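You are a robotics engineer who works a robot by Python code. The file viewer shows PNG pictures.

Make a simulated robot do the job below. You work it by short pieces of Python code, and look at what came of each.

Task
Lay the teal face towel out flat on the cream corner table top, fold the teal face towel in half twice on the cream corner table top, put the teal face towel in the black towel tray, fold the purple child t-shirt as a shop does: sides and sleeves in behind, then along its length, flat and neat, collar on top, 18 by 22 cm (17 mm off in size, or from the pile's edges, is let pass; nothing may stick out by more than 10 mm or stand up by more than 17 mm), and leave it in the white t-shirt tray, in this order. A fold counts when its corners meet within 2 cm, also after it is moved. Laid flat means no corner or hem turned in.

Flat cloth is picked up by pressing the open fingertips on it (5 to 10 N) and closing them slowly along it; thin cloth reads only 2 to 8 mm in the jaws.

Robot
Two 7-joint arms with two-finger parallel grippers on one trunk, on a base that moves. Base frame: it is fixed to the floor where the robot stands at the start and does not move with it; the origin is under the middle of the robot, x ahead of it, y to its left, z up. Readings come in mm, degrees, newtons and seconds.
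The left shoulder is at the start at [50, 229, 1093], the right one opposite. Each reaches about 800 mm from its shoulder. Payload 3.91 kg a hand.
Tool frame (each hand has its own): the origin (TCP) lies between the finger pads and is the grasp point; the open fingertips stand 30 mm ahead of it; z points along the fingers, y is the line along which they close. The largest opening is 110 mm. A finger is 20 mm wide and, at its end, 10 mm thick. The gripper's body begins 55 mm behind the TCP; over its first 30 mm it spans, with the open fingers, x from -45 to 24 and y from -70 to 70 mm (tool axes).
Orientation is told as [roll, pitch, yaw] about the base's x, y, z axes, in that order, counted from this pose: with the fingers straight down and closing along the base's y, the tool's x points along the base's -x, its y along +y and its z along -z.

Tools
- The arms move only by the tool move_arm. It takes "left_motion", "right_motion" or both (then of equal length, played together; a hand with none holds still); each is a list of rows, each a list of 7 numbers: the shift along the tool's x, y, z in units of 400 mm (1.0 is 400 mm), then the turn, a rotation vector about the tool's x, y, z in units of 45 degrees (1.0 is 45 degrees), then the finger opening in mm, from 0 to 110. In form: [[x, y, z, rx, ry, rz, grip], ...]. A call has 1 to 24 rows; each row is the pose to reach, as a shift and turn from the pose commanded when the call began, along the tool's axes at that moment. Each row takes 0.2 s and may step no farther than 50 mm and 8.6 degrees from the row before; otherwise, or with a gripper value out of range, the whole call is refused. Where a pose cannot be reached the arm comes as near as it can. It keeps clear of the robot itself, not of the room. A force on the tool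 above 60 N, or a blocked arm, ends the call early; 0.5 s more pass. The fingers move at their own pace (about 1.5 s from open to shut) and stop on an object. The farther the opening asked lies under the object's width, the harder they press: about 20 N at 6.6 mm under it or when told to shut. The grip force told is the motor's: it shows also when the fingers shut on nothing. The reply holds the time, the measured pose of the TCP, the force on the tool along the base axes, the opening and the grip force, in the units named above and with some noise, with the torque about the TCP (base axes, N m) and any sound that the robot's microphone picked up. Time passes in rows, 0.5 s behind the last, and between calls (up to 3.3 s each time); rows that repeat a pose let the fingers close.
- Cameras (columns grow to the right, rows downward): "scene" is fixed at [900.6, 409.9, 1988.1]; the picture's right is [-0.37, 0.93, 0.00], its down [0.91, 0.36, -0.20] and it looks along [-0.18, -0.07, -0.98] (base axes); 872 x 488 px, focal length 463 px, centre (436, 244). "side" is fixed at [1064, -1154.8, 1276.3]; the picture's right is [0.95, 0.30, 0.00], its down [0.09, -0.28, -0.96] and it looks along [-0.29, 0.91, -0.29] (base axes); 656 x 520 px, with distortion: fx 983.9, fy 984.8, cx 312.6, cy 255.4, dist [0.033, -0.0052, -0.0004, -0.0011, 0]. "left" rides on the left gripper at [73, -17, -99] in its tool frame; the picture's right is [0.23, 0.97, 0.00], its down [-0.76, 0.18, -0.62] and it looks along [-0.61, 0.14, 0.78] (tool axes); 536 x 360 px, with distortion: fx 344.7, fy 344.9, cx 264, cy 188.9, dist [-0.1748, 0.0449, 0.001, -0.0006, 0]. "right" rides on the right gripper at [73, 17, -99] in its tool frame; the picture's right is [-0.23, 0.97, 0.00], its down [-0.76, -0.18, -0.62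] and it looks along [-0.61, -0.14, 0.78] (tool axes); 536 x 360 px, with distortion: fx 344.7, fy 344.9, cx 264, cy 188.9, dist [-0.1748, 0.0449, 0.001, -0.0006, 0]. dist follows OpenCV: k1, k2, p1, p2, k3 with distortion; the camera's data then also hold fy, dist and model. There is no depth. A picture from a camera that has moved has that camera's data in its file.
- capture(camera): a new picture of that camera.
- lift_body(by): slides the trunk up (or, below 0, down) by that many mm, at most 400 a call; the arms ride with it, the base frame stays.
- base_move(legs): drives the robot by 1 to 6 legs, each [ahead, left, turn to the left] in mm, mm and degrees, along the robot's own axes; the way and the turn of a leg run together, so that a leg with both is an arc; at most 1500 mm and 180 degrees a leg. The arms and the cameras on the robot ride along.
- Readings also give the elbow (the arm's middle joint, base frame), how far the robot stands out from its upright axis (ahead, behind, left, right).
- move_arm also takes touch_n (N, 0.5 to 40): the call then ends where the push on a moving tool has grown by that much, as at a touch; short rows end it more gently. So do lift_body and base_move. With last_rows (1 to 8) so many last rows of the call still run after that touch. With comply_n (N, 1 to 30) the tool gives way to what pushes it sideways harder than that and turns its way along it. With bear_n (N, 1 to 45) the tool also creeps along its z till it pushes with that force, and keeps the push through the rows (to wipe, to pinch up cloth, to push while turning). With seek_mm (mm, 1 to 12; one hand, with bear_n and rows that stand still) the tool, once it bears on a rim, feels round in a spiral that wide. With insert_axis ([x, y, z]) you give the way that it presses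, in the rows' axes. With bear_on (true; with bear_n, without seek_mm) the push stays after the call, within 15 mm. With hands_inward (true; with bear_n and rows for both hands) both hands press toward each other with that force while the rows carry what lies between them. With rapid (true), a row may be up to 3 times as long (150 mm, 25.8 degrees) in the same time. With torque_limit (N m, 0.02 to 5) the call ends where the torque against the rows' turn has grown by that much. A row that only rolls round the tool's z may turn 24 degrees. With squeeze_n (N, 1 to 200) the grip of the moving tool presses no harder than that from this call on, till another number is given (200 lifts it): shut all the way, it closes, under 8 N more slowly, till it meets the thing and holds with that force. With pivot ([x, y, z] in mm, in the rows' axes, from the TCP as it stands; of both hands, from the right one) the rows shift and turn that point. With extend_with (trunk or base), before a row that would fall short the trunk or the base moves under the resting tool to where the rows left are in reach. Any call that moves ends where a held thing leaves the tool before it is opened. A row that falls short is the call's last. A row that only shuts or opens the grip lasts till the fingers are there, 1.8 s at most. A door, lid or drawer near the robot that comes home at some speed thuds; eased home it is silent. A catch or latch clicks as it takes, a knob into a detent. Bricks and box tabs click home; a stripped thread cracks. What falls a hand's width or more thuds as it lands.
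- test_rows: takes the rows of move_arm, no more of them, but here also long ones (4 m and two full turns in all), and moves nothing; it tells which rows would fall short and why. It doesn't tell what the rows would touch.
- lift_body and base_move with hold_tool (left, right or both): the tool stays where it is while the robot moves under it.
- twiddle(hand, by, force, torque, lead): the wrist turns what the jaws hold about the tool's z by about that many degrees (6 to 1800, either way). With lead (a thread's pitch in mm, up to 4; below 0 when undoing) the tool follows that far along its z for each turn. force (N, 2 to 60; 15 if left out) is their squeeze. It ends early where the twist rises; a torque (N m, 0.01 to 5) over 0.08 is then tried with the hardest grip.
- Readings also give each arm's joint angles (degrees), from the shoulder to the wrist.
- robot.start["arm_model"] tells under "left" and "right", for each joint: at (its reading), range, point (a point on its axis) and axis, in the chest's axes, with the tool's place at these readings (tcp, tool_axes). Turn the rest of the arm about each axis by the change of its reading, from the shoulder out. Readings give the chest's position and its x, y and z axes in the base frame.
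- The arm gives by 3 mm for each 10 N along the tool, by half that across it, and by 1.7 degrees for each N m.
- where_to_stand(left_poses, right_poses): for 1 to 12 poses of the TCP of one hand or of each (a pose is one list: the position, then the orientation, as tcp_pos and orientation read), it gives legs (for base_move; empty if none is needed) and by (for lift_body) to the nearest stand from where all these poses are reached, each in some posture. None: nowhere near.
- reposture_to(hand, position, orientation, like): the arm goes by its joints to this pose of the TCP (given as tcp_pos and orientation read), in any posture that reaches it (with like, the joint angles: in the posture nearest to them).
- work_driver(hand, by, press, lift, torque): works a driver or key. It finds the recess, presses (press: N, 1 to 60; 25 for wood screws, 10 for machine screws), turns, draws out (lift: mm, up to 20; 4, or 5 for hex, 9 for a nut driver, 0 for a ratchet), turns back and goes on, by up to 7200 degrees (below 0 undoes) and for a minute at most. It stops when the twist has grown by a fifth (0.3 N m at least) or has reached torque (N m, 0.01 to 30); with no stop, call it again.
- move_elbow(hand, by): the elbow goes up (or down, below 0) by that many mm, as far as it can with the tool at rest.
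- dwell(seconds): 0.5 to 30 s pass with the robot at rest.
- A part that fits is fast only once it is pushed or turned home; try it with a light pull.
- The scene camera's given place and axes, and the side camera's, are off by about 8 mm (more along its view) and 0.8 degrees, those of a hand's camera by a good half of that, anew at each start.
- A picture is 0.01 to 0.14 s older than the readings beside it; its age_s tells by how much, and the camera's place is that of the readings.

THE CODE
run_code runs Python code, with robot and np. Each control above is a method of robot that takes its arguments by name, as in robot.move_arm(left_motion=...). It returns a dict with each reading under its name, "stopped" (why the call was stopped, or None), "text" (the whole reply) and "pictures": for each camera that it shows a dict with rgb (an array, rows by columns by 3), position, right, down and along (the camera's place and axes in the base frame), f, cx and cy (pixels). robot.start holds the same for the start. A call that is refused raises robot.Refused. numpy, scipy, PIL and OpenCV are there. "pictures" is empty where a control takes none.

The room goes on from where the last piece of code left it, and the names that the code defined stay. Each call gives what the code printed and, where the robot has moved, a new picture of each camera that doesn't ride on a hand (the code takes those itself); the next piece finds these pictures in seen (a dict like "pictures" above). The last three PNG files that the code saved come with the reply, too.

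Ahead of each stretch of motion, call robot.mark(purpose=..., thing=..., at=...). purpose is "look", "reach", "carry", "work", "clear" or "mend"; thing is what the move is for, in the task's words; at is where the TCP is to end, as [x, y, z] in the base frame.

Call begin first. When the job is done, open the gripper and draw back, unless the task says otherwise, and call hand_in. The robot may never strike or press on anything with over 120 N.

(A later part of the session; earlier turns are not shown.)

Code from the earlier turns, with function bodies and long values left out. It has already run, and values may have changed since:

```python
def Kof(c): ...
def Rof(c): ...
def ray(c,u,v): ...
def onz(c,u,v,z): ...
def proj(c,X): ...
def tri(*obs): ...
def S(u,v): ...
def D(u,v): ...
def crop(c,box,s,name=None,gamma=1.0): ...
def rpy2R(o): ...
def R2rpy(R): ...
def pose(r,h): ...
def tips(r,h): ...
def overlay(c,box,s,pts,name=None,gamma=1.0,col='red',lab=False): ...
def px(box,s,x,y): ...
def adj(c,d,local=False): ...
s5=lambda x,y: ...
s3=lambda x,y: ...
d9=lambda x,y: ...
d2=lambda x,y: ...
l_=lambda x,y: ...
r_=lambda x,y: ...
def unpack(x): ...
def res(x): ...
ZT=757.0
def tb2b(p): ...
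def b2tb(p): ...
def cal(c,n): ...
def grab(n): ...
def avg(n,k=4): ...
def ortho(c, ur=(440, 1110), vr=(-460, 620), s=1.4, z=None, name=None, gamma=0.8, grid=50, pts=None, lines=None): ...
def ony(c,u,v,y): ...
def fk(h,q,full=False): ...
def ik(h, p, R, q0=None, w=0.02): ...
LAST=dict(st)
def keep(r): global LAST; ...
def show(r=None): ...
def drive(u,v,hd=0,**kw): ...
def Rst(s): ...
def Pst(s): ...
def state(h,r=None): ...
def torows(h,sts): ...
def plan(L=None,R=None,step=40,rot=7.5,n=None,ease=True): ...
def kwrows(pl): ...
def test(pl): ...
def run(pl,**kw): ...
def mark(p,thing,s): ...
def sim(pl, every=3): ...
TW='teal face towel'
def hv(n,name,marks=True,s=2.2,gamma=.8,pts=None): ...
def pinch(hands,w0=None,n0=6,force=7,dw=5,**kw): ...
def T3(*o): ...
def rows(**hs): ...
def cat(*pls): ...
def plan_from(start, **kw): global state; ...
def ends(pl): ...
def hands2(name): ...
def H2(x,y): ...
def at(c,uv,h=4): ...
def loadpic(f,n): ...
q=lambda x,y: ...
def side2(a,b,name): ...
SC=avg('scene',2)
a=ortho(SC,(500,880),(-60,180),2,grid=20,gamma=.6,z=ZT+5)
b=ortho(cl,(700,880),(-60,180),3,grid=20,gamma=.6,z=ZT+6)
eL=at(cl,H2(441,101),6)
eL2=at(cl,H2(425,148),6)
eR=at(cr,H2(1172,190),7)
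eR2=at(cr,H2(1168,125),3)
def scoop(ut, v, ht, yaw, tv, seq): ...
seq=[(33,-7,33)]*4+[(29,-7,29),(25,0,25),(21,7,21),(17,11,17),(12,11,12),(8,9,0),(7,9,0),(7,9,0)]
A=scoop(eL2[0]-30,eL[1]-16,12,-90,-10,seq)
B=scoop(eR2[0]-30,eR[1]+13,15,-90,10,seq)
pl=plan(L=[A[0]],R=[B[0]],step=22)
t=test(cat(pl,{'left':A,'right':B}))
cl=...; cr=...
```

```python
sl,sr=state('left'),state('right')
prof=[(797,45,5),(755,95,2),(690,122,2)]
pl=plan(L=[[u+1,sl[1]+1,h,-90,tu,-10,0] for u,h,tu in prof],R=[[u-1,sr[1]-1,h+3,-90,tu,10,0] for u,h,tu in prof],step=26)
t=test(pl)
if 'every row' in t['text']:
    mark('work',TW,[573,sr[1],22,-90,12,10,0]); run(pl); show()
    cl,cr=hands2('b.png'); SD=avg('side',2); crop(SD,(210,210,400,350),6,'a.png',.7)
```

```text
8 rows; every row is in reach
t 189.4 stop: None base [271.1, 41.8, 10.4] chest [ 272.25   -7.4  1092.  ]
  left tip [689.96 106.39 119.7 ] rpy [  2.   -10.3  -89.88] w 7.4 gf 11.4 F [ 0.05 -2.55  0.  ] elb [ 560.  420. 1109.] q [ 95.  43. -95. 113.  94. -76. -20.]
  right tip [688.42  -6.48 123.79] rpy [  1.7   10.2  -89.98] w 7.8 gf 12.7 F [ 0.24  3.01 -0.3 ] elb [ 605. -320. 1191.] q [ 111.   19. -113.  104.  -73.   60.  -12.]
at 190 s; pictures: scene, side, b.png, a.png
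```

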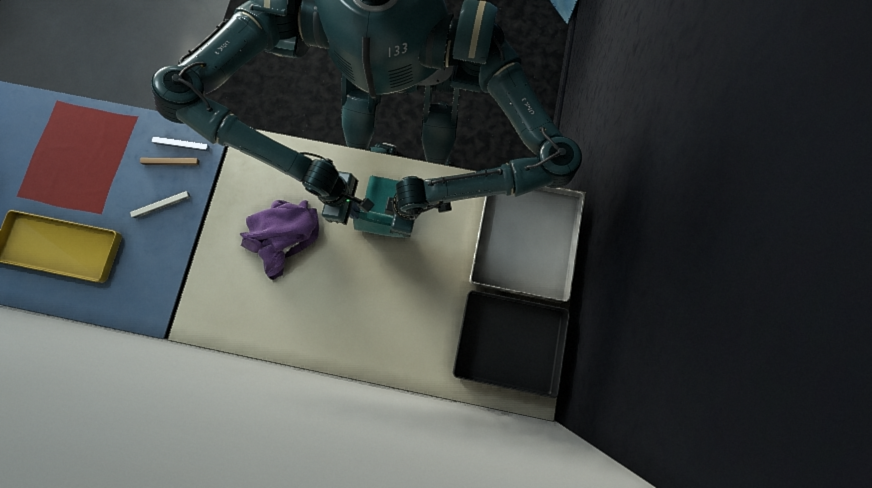

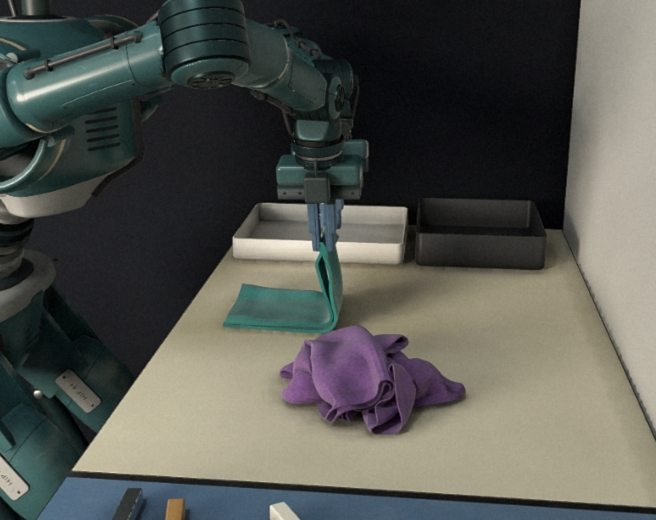

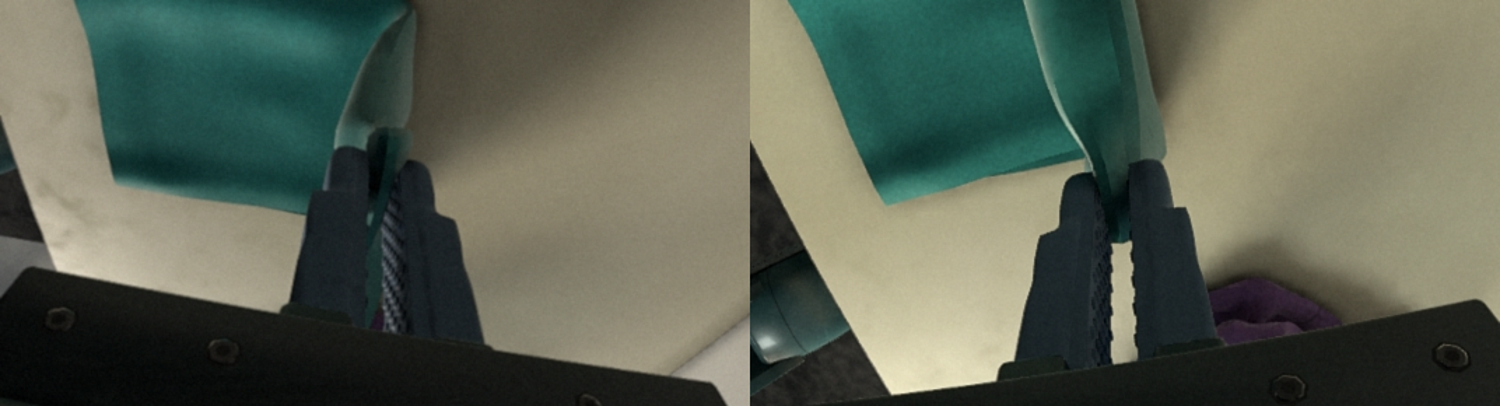

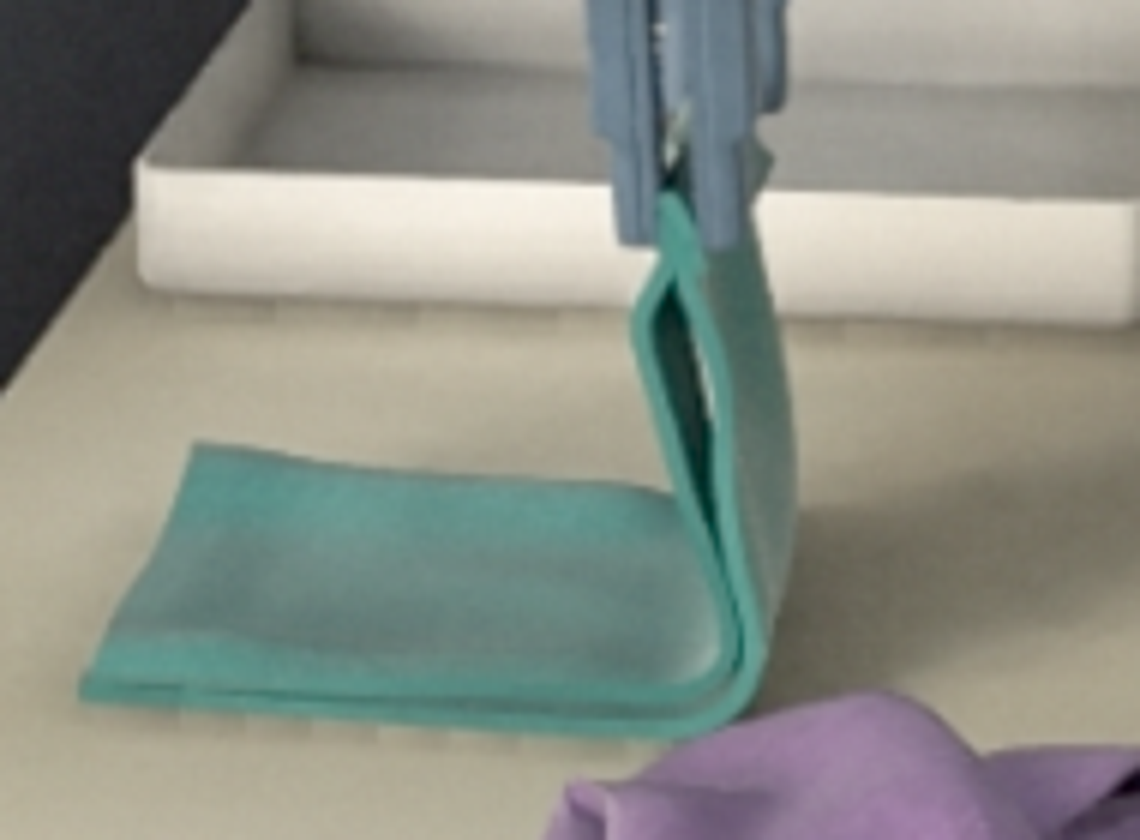

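```python
nL=at(cl,H2(115,183),8); nR=at(cr,H2(888,206),8); nL2=at(cl,H2(88,40),10); print(nL,nL2,nR)
uj=573
prof=[(640,106,5),(598,66,9),(578,35,12),(uj,23,13)]
pl=plan(L=[[u+3,105,h,-90,tu,-10,0] for u,h,tu in prof],R=[[u-1,-4,h+2,-90,tu,10,0] for u,h,tu in prof],step=22)
t=test(pl)
if 'every row' in t['text']:
    run(pl); show()
    cl,cr=hands2('b.png'); SD=avg('side',2); crop(SD,(200,250,360,350),6,'a.png',.7)
```

```text
[548.94 -18.13] [548.08  78.52] [543.08 -21.  ]
9 rows; every row is in reach
t 192.1 stop: None base [271.1, 41.8, 10.4] chest [ 272.15   -7.39 1092.1 ]
  left tip [575.58 106.33  23.75] rpy [ 12.9   -9.4  -91.18] w 7.4 gf 11.6 F [-0.03  0.41  2.6 ] elb [ 543.  436. 1056.] q [  82.   47. -109.  141.   53.  -72.   10.]
  right tip [571.54  -3.8   25.11] rpy [ 13.1    9.8  -88.48] w 8.2 gf 12.5 F [-0.5  0.6  2.5] elb [ 622. -263. 1171.] q [ 107.    8. -125.  130. -118.   53.   40.]
at 192 s; pictures: scene, side, b.png, a.png
```

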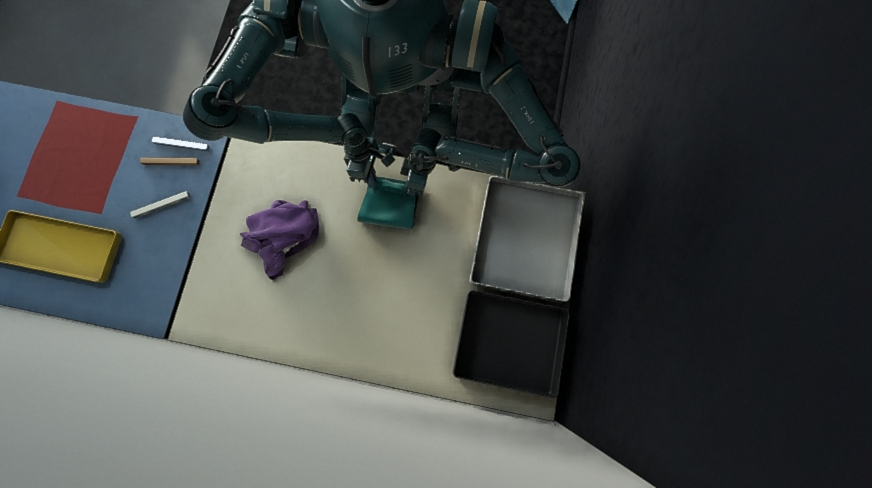

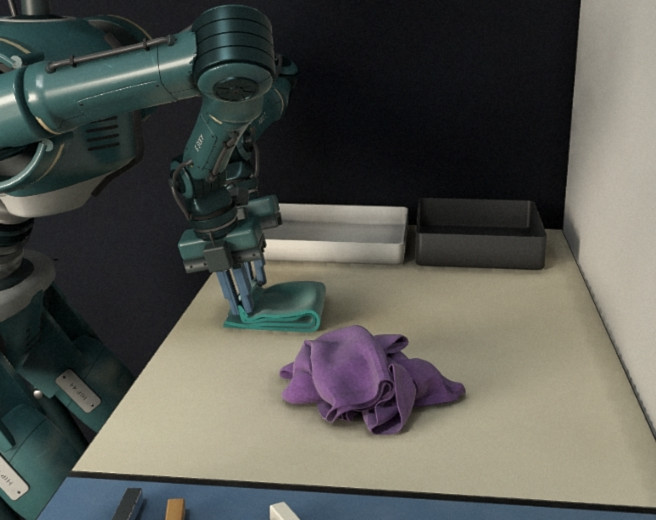

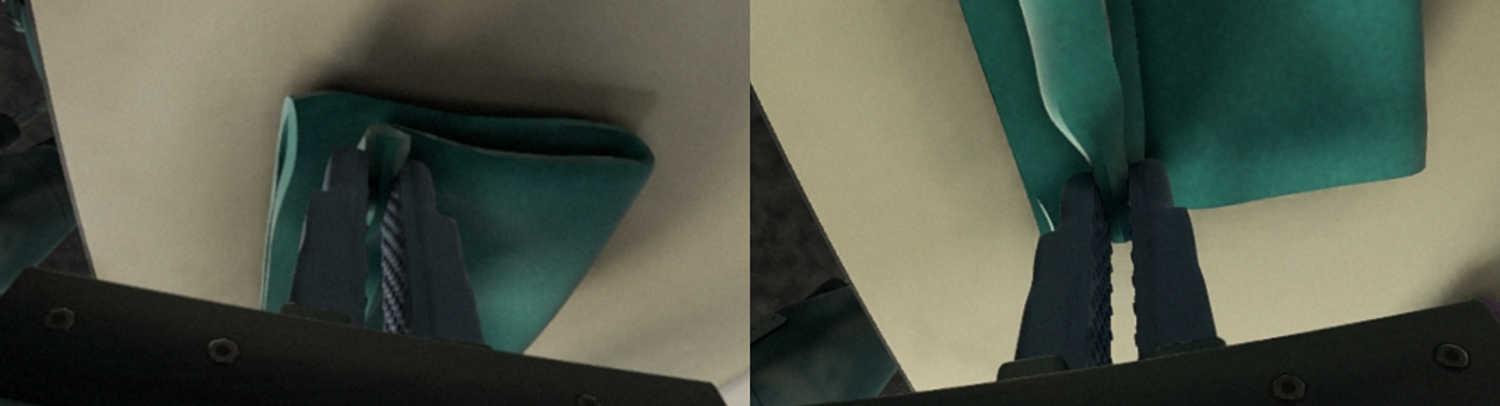

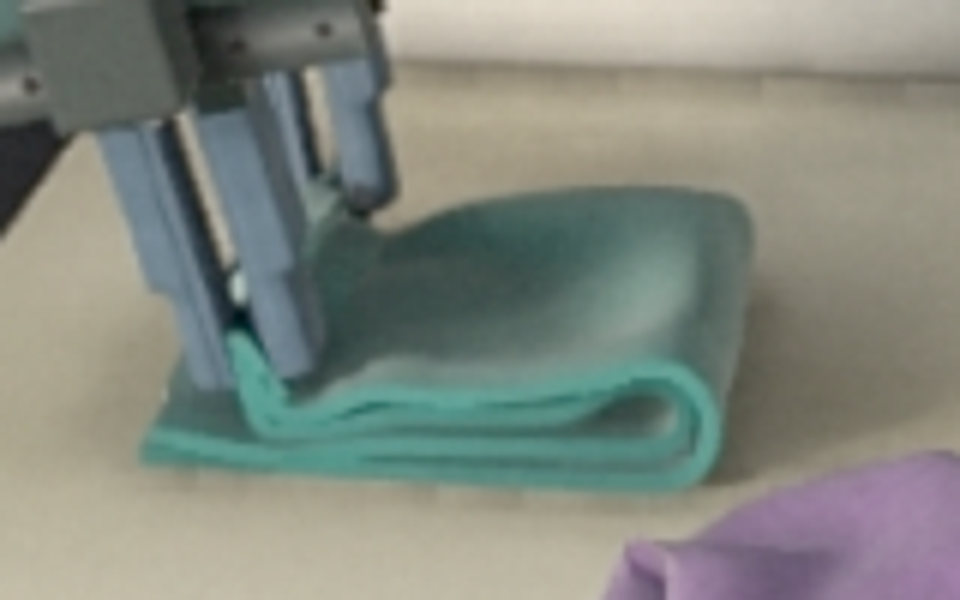

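```python
seq=[(-2,26,13,18),(-7,29,12,32),(-14,33,10,48),(-16,46,7,52),(-12,70,3,52)]
pl=rows(left=[[576+du,106,h,-90,tu,-10,g] for du,h,tu,g in seq],right=[[572+du,-4,h+2,-90,tu,10,g] for du,h,tu,g in seq])
t=test(pl)
if 'every row' in t['text']:
    mark('clear',TW,pl['right'][-1]); run(pl); show()
    cl,cr=hands2('b.png'); SD=avg('side',3); crop(SD,(200,250,360,350),6,'a.png',.7)
```

```text
5 rows; every row is in reach
t 193.6 stop: None base [271.1, 41.8, 10.4] chest [ 272.15   -7.39 1093.3 ]
  left tip [564.17 106.87  69.61] rpy [  3.   -10.2  -90.58] w 51.9 gf 0.0 F [-0.21 -0.06 -0.3 ] elb [ 540.  443. 1086.] q [  89.   49. -102.  140.   77.  -72.    2.]
  right tip [560.43  -4.42  71.51] rpy [  3.2   10.1  -90.08] w 52.6 gf 0.1 F [ 0.32  0.65 -0.1 ] elb [ 608. -292. 1203.] q [ 113.   14. -120.  129.  -94.   50.   23.]
at 194 s; pictures: scene, side, b.png, a.png
```

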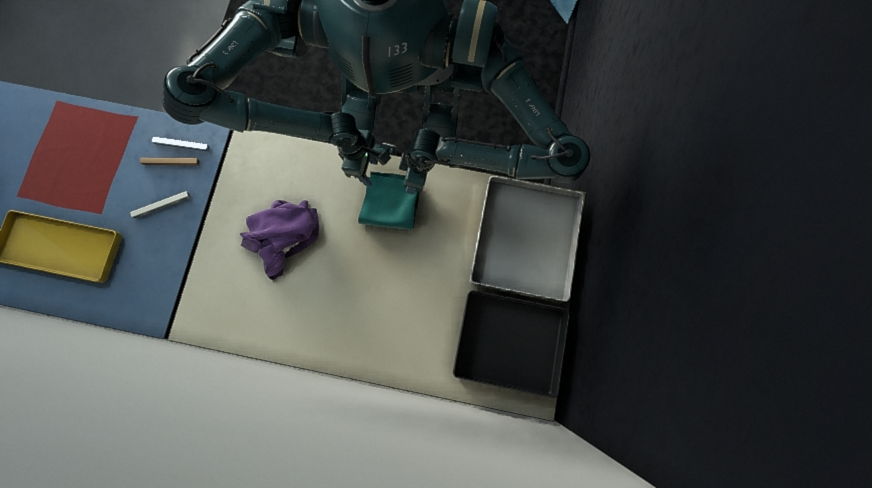

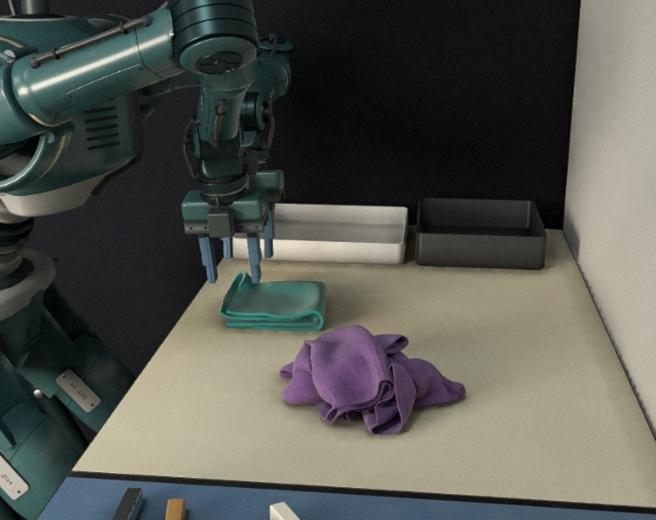

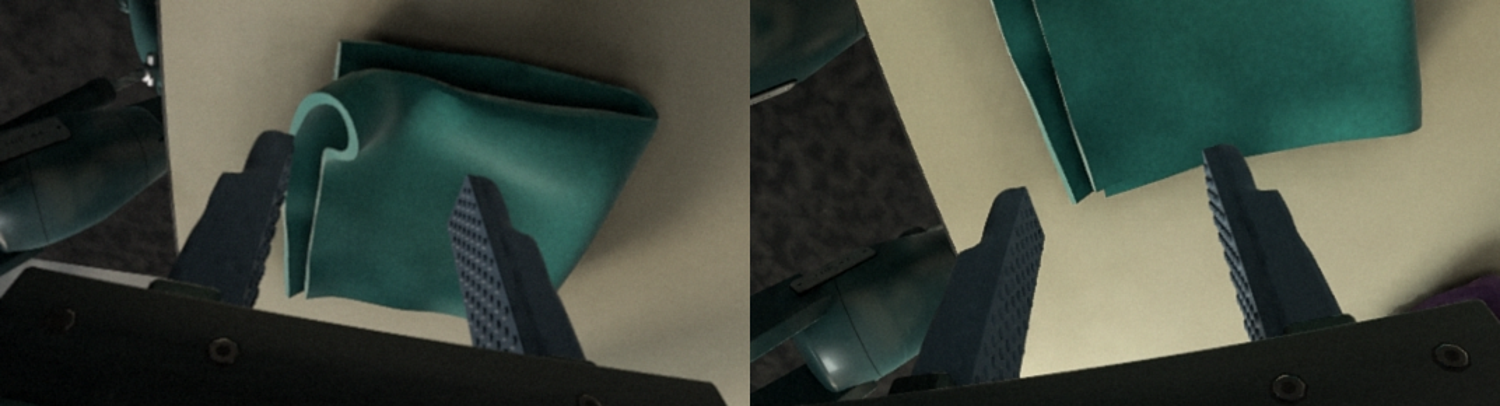

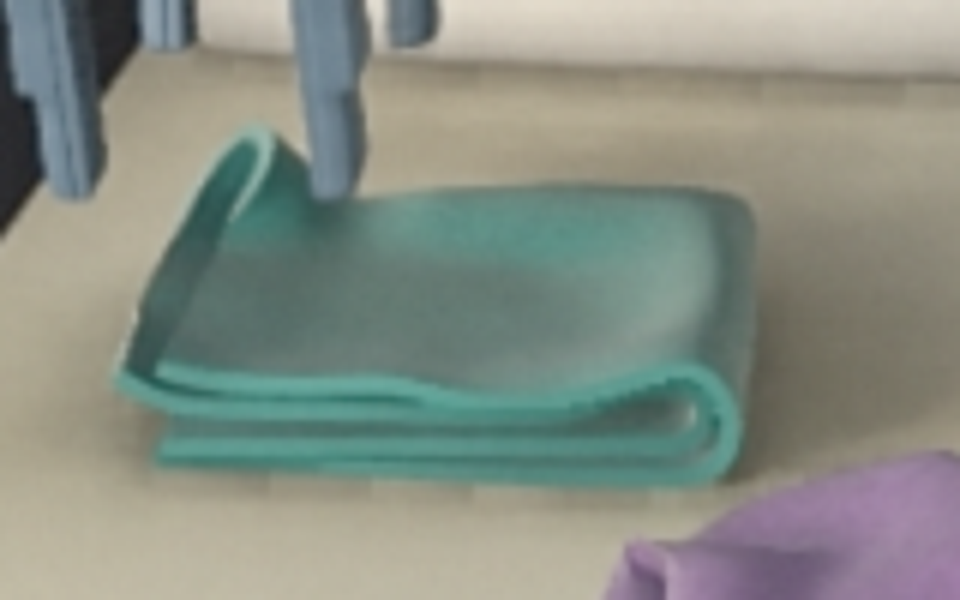

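```python
q6=lambda x,y:px((200,250),6,x,y)
print('curl top',T3((cl,*H2(322,95)),(SD,*q6(258,128))))
print('L1',T3((cr,*H2(1097,191)),(SD,*q6(160,368))),T3((cl,*H2(307,297)),(SD,*q6(160,368))))
print('L2',T3((cr,*H2(1076,204)),(SD,*q6(116,376))),T3((cl,*H2(290,296)),(SD,*q6(116,376))))
print('L3',T3((cr,*H2(1106,196)),(SD,*q6(160,442))))
print('bottom tube end',at(cl,H2(339,42),7),'spine',at(cl,H2(657,118),15))
```

```text
curl top (array([546.01, 119.57,  42.99]), [3.1, 3.1])
L1 (array([549.58, -16.12,  26.4 ]), [1.8, 1.8]) (array([552.42, -14.02,  25.31]), [1.5, 1.5])
L2 (array([539.73, -19.75,  25.35]), [1.7, 1.7]) (array([542.8 , -17.33,  23.94]), [1.9, 1.9])
L3 (array([550.93, -24.44,  10.67]), [1.7, 1.7])
bottom tube end [546.39 121.91] spine [681.19 128.06]
at 194 s; pictures: none, as the robot has not moved
```

```python
pl=plan(L=[[558,111,56,-90,0,-4,16],[554,112,33,-90,0,0,12],[551,112,14,-90,0,0,12]],R=[[565,-70,110,-80,2,5,52],[585,-190,150,-70,0,0,52],[600,-290,170,-60,0,0,52]],step=30)
n=len(pl['left']); print(n)
hold=rows(left=[pl['left'][-1]]*2,right=[pl['right'][-1]]*2)
t=test(cat(pl,hold))
if 'every row' in t['text']:
    mark('work',TW,pl['left'][-1]); run(cat(pl,hold)); show()
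    pl=plan(L=[[553,110,45,-90,0,0,20],[578,50,62,-90,0,0,52]],step=30)
    mark('reach',TW,pl['left'][-1]); run(pl); show()
    cl=hv('left','b.png',s=1.6,gamma=.6); SD=avg('side',3); crop(SD,(200,250,360,350),6,'a.png',.7)
```

```text
12
14 rows; every row is in reach
t 196.4 stop: None base [271.1, 41.8, 10.4] chest [ 272.23   -7.5  1092.4 ]
  left tip [551.49 111.36  14.7 ] rpy [ -0.1   -0.2  -89.78] w 10.9 gf 0.2 F [ 0.07 -0.72  3.3 ] elb [ 572.  403. 1065.] q [  85.   39. -109.  134.   72.  -77.    8.]
  right tip [ 600.84 -290.31  170.8 ] rpy [  0.1    0.1  -60.18] w 52.6 gf 0.0 F [-0.24  0.35  0.3 ] elb [ 414. -526. 1158.] q [ 131.   72. -123.  131.  -77.   87.  -65.]
t 197.8 stop: None base [271.1, 41.8, 10.4] chest [ 272.33   -7.52 1092.3 ]
  left tip [577.04  49.3   61.3 ] rpy [ -0.2    0.2  -90.08] w 51.9 gf 0.1 F [-0.55 -0.21 -0.2 ] elb [ 607.  344. 1086.] q [  89.   27. -101.  126.   83.  -82.    9.]
  right tip [ 600.89 -289.85  170.7 ] rpy [  0.     0.1  -60.18] w 52.6 gf 0.1 F [-0.34  0.37  0.4 ] elb [ 415. -526. 1158.] q [ 131.   72. -123.  131.  -77.   87.  -64.]
at 198 s; pictures: scene, side, b.png, a.png
```

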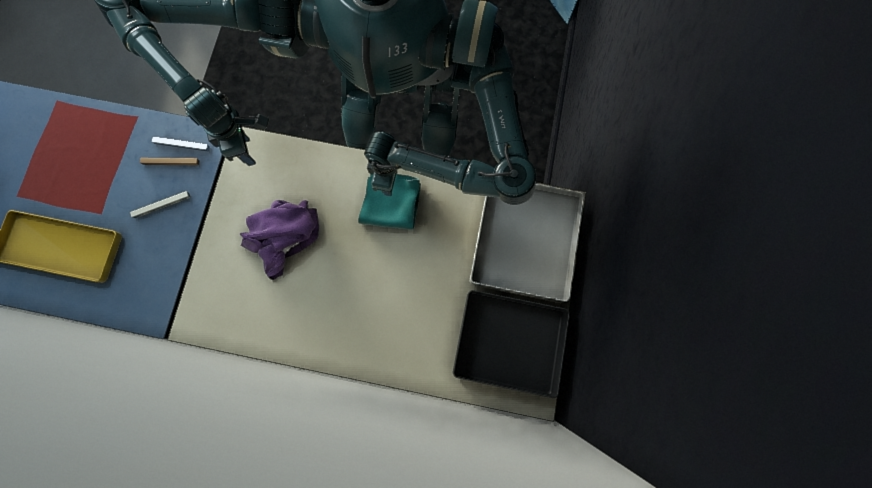

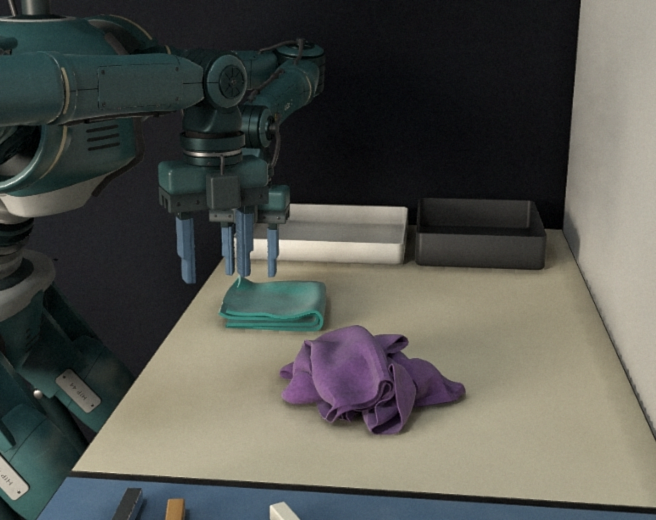

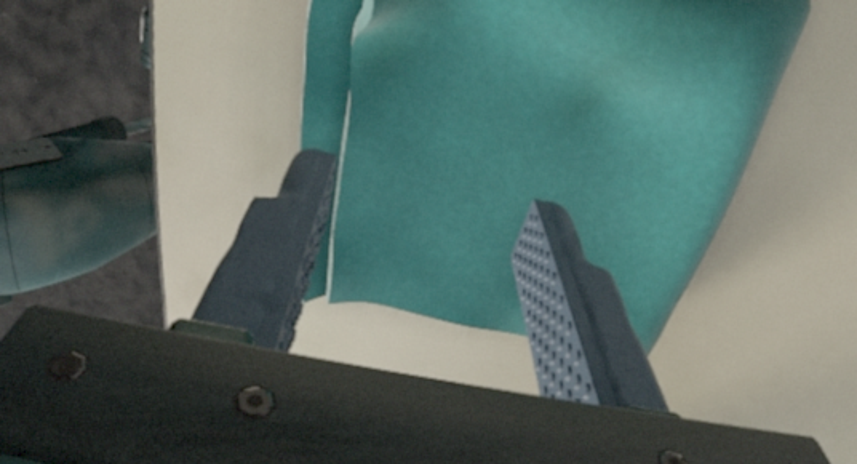

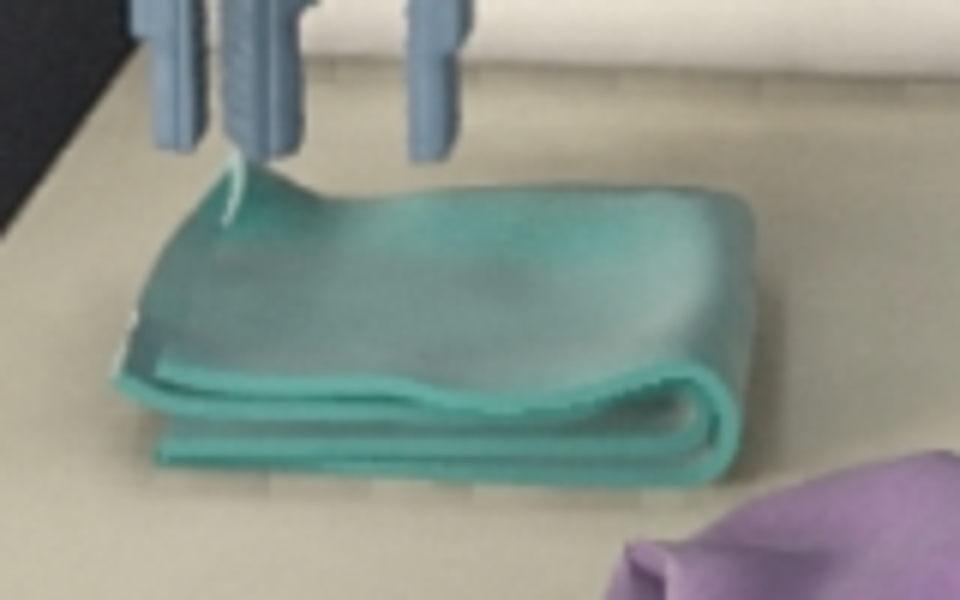

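```python
pl=plan(L=[[553,-4,45,-90,0,0,14],[548,-13,24,-90,0,0,10],[546,-14,12,-90,0,0,10]],step=24)
hold=rows(left=[pl['left'][-1]]*2)
mark('work',TW,pl['left'][-1]); run(cat(pl,hold)); show()
pl=plan(L=[[548,-12,40,-90,0,0,20],[581,38,52,-90,0,0,54]],step=30)
mark('reach',TW,pl['left'][-1]); run(pl); show()
cl=hv('left','b.png',s=1.6,gamma=.6); SD=avg('side',3); crop(SD,(200,250,360,350),6,'a.png',.7)
```

```text
t 199.5 stop: None base [271.2, 41.8, 10.4] chest [ 272.15   -7.39 1091.7 ]
  left tip [546.9  -13.36  12.5 ] rpy [  0.6    0.   -90.08] w 9.8 gf 0.9 F [0.63 0.7  5.2 ] elb [ 626.  270. 1052.] q [  84.   12. -105.  120.   75.  -79.   20.]
  right tip [ 600.83 -289.8   170.7 ] rpy [  0.1    0.1  -60.18] w 52.6 gf 0.0 F [-0.21  0.55  0.1 ] elb [ 415. -525. 1157.] q [ 131.   72. -123.  131.  -77.   87.  -64.]
t 201.0 stop: None base [271.1, 41.8, 10.4] chest [ 272.1    -7.68 1092.8 ]
  left tip [580.44  38.05  50.5 ] rpy [ -0.3    0.1  -90.08] w 53.8 gf 0.1 F [-0.8  -0.47 -0.2 ] elb [ 612.  332. 1082.] q [  89.   24. -102.  123.   82.  -80.   10.]
  right tip [ 600.77 -289.93  170.6 ] rpy [  0.     0.1  -60.18] w 52.6 gf 0.1 F [-0.17  0.74  0.3 ] elb [ 415. -526. 1158.] q [ 131.   72. -123.  131.  -77.   87.  -64.]
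at 201 s; pictures: scene, side, b.png, a.png
```

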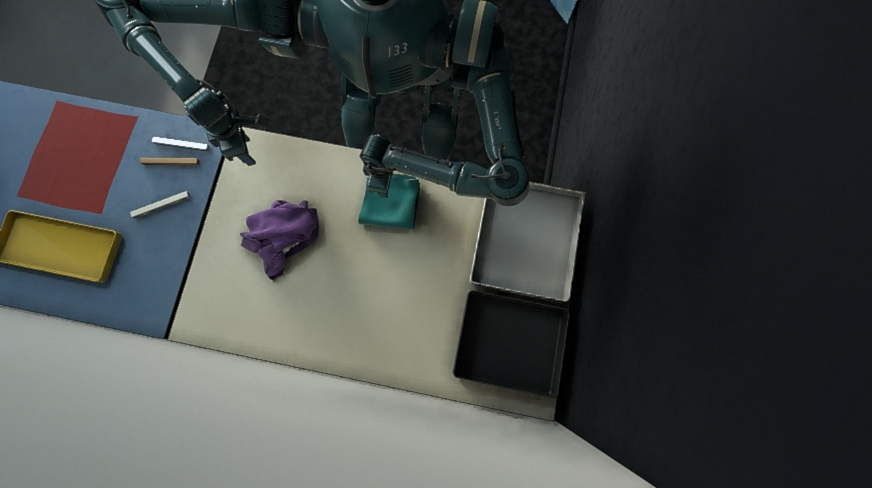

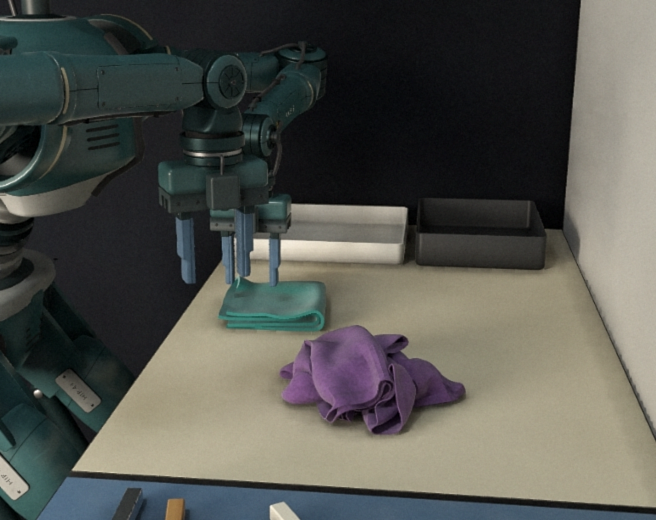

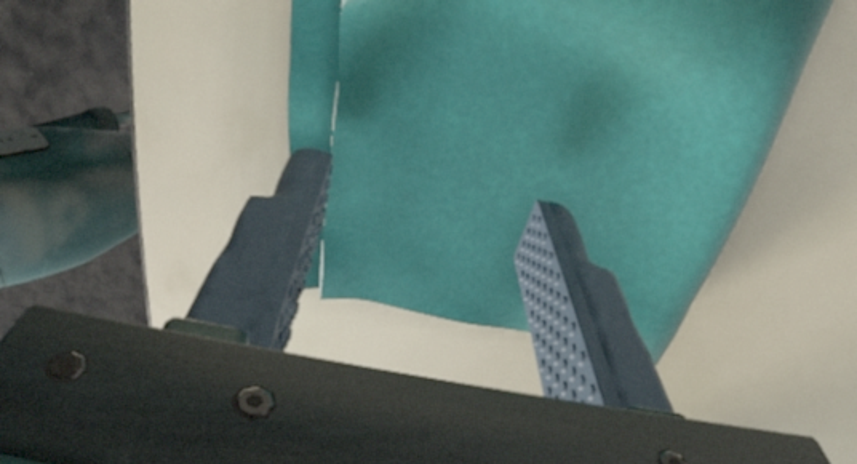

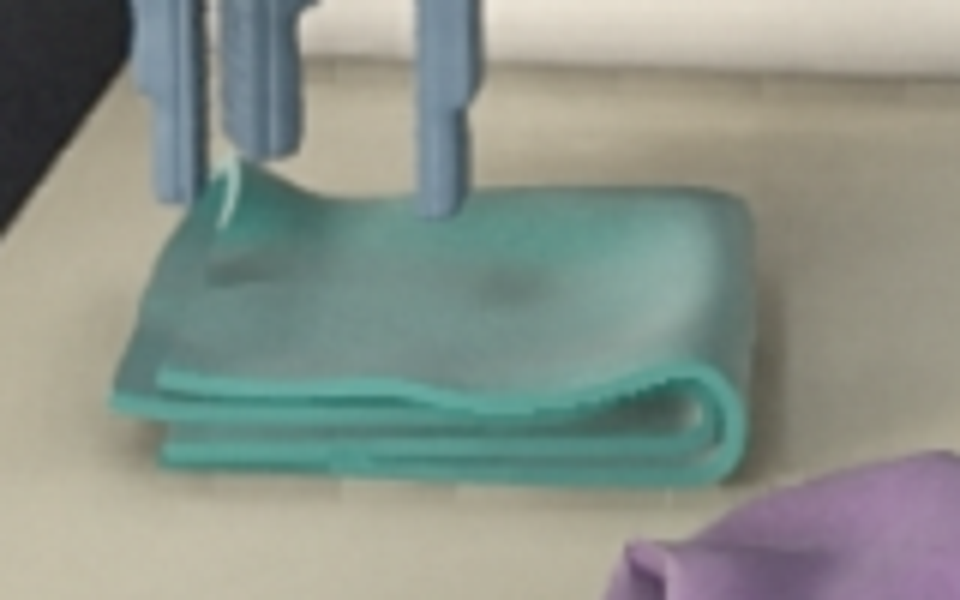

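```python
SC=avg('scene',4); cr=avg('right',2)
print('L1',T3((cl,*px((0,0),1.6,322,298)),(SD,*q6(158,372))))
print('L4 if h=2',at(SD,q6(162,461),2),'L3 if h=6',at(SD,q6(164,445),6))
a=ortho(SC,(520,710),(-50,150),3.5,grid=20,gamma=.6,z=ZT+4); side2(a,crop(cr,(200,0,536,220),2.4,None,.7),'a.png')
```

```text
L1 (array([552.26, -18.3 ,  25.88]), [0.9, 0.9])
L4 if h=2 [550.95 -15.09] L3 if h=6 [551.48 -14.73]
at 201 s; pictures: a.png
```

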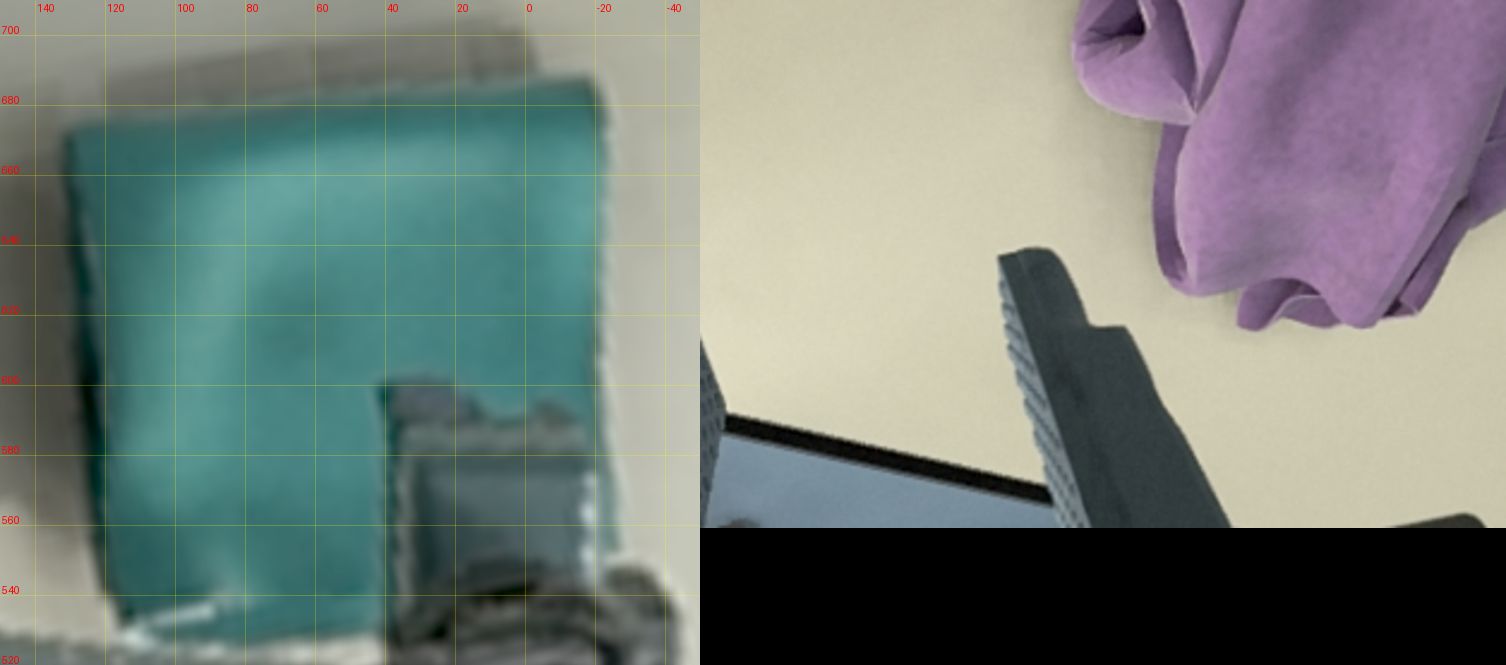

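```python
s0=[591,36,21,-88,0,0,56]
mark('reach',TW,s0); run(plan(L=[s0],step=22))
r=pinch(['left'],n0=5,force=8,dw=6); show()
cl=hv('left','b.png',s=1.6,gamma=.6); SD=avg('side',2); crop(SD,(200,250,360,350),6,'a.png',.7)
```

```text
t 205.6 stop: None base [271.1, 41.8, 10.4] chest [ 271.7    -7.61 1092.8 ]
  left tip [591.57  35.7   14.2 ] rpy [  0.     0.   -87.68] w 14.4 gf 19.0 F [-1.65  0.4   7.9 ] elb [ 612.  328. 1060.] q [  84.   24. -105.  119.   77.  -78.   10.]
  right tip [ 600.52 -289.85  170.8 ] rpy [  0.1    0.1  -60.18] w 52.6 gf 0.0 F [-0.17  0.74  0.3 ] elb [ 415. -526. 1158.] q [ 131.   72. -123.  131.  -77.   87.  -64.]
at 206 s; pictures: scene, side, b.png, a.png
```

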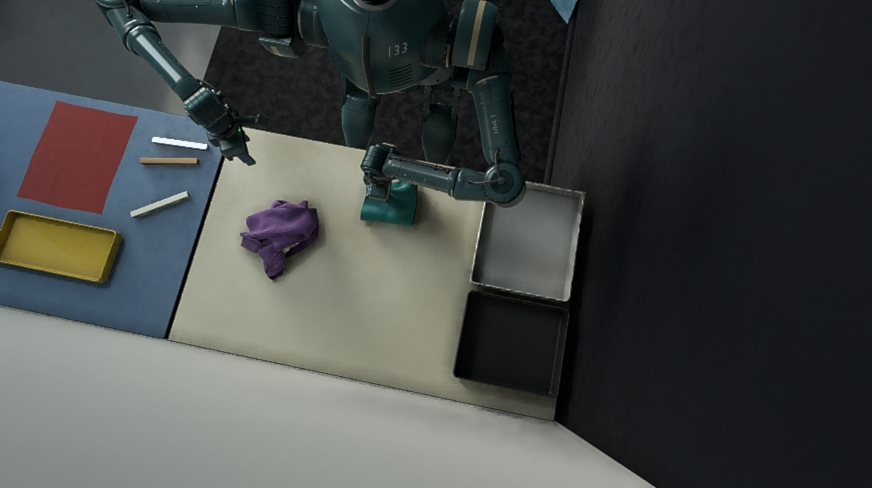

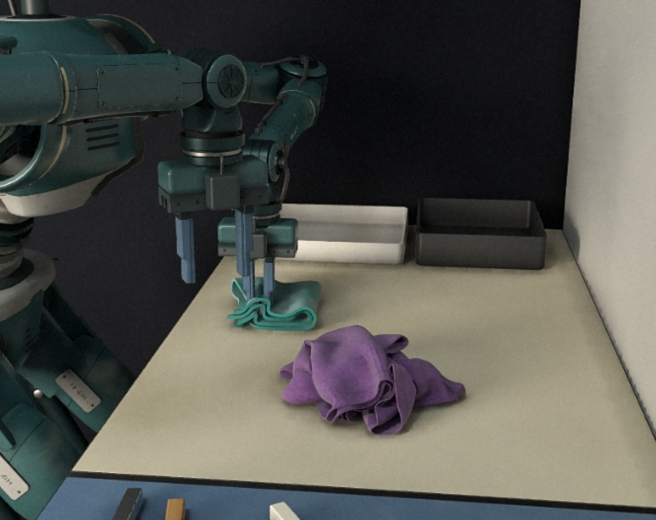

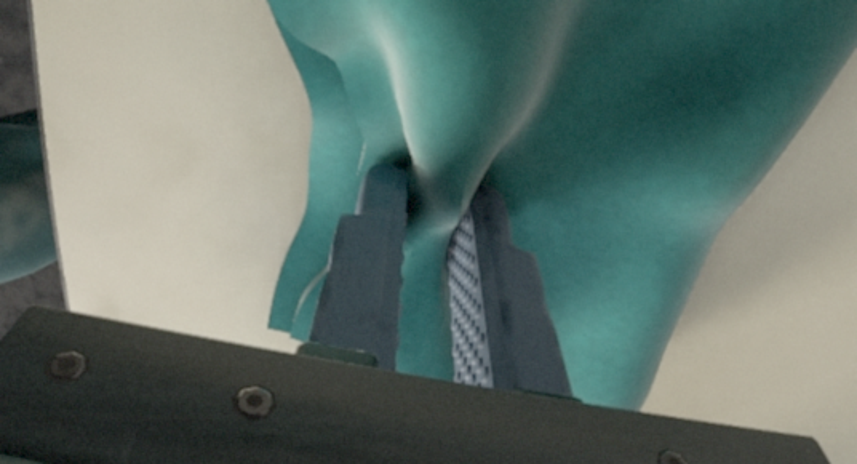

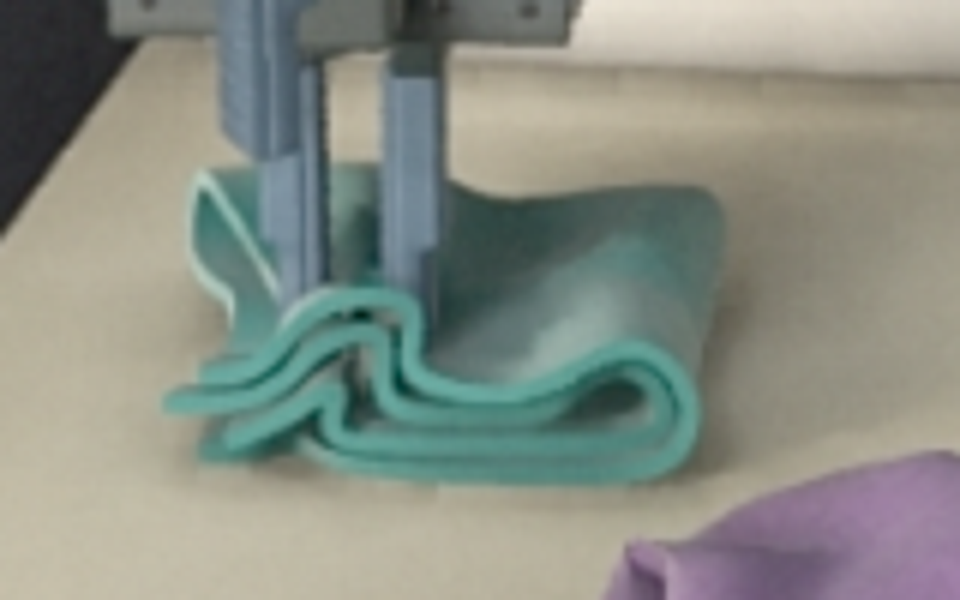

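```python
pl=plan(L=[[598,38,50,-88,0,0,0],[630,60,105,-88,3,0,0],[690,130,140,-88,8,3,0]],step=26)
mark('carry',TW,[882,388,19,-90,0,8,0]); run(pl); show()
cl=hv('left','b.png',s=1.6,gamma=.6); SD=avg('side',2); crop(SD,(260,170,420,290),6,'a.png',.7)
```

```text
t 207.9 stop: None base [271.1, 41.8, 10.4] chest [ 272.21   -7.6  1092.2 ]
  left tip [690.4  130.45 137.33] rpy [  8.1    2.7  -88.08] w 13.7 gf 16.9 F [-0.84 -0.15 -0.5 ] elb [ 569.  405. 1131.] q [100.  40. -97. 117.  88. -87. -12.]
  right tip [ 600.77 -289.93  170.8 ] rpy [  0.     0.1  -60.18] w 52.6 gf 0.1 F [-0.58  0.72  0.4 ] elb [ 415. -526. 1158.] q [ 131.   72. -123.  131.  -77.   87.  -64.]
at 209 s; pictures: scene, side, b.png, a.png
```

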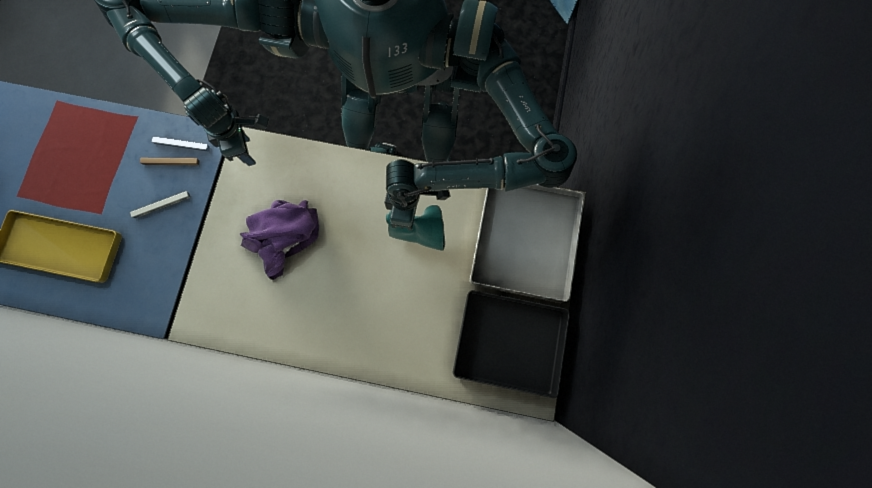

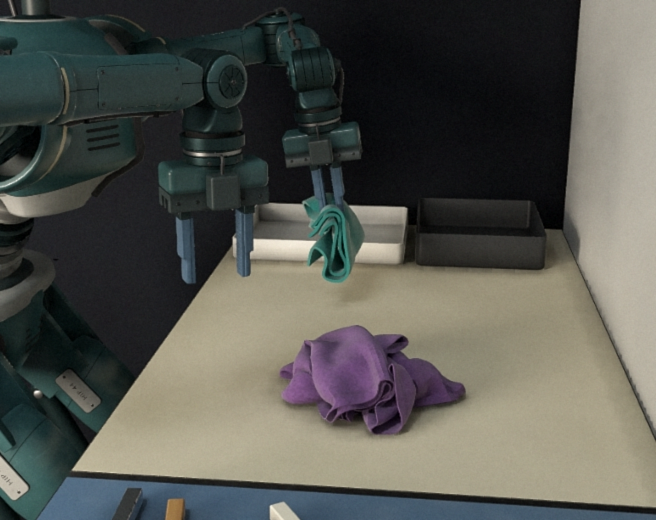

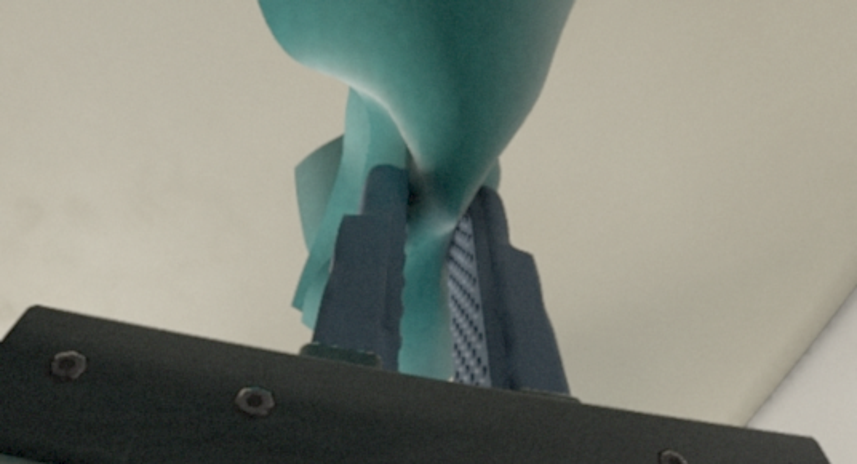

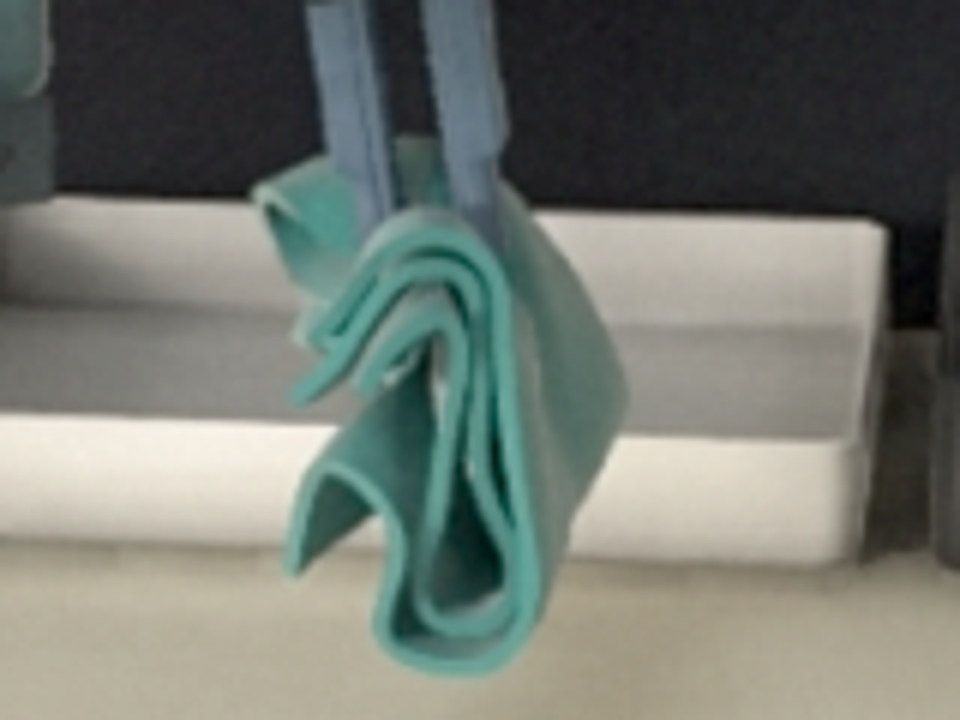

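```python
pl=plan(L=[[700,125,100,-88,28,0,0],[712,120,62,-88,45,0,0]],step=22,rot=6)
t=test(pl)
if 'every row' in t['text']:
    mark('mend',TW,pl['left'][-1]); run(pl); show()
    SD=avg('side',2); crop(SD,(280,220,440,330),6,'a.png',.7)
```

```text
8 rows; every row is in reach
t 210.8 stop: None base [271.1, 41.8, 10.4] chest [ 272.21   -7.6  1091.8 ]
  left tip [711.44 120.39  61.26] rpy [ 44.9   -1.3  -88.58] w 13.3 gf 15.9 F [-0.99 -0.43  0.2 ] elb [ 570.  407. 1065.] q [  86.   40. -113.  133.   24.  -83.   18.]
  right tip [ 600.77 -289.93  170.7 ] rpy [  0.     0.1  -60.18] w 52.6 gf 0.1 F [-0.6   0.62  0.4 ] elb [ 415. -526. 1157.] q [ 131.   72. -123.  131.  -77.   87.  -64.]
at 211 s; pictures: scene, side, a.png
```

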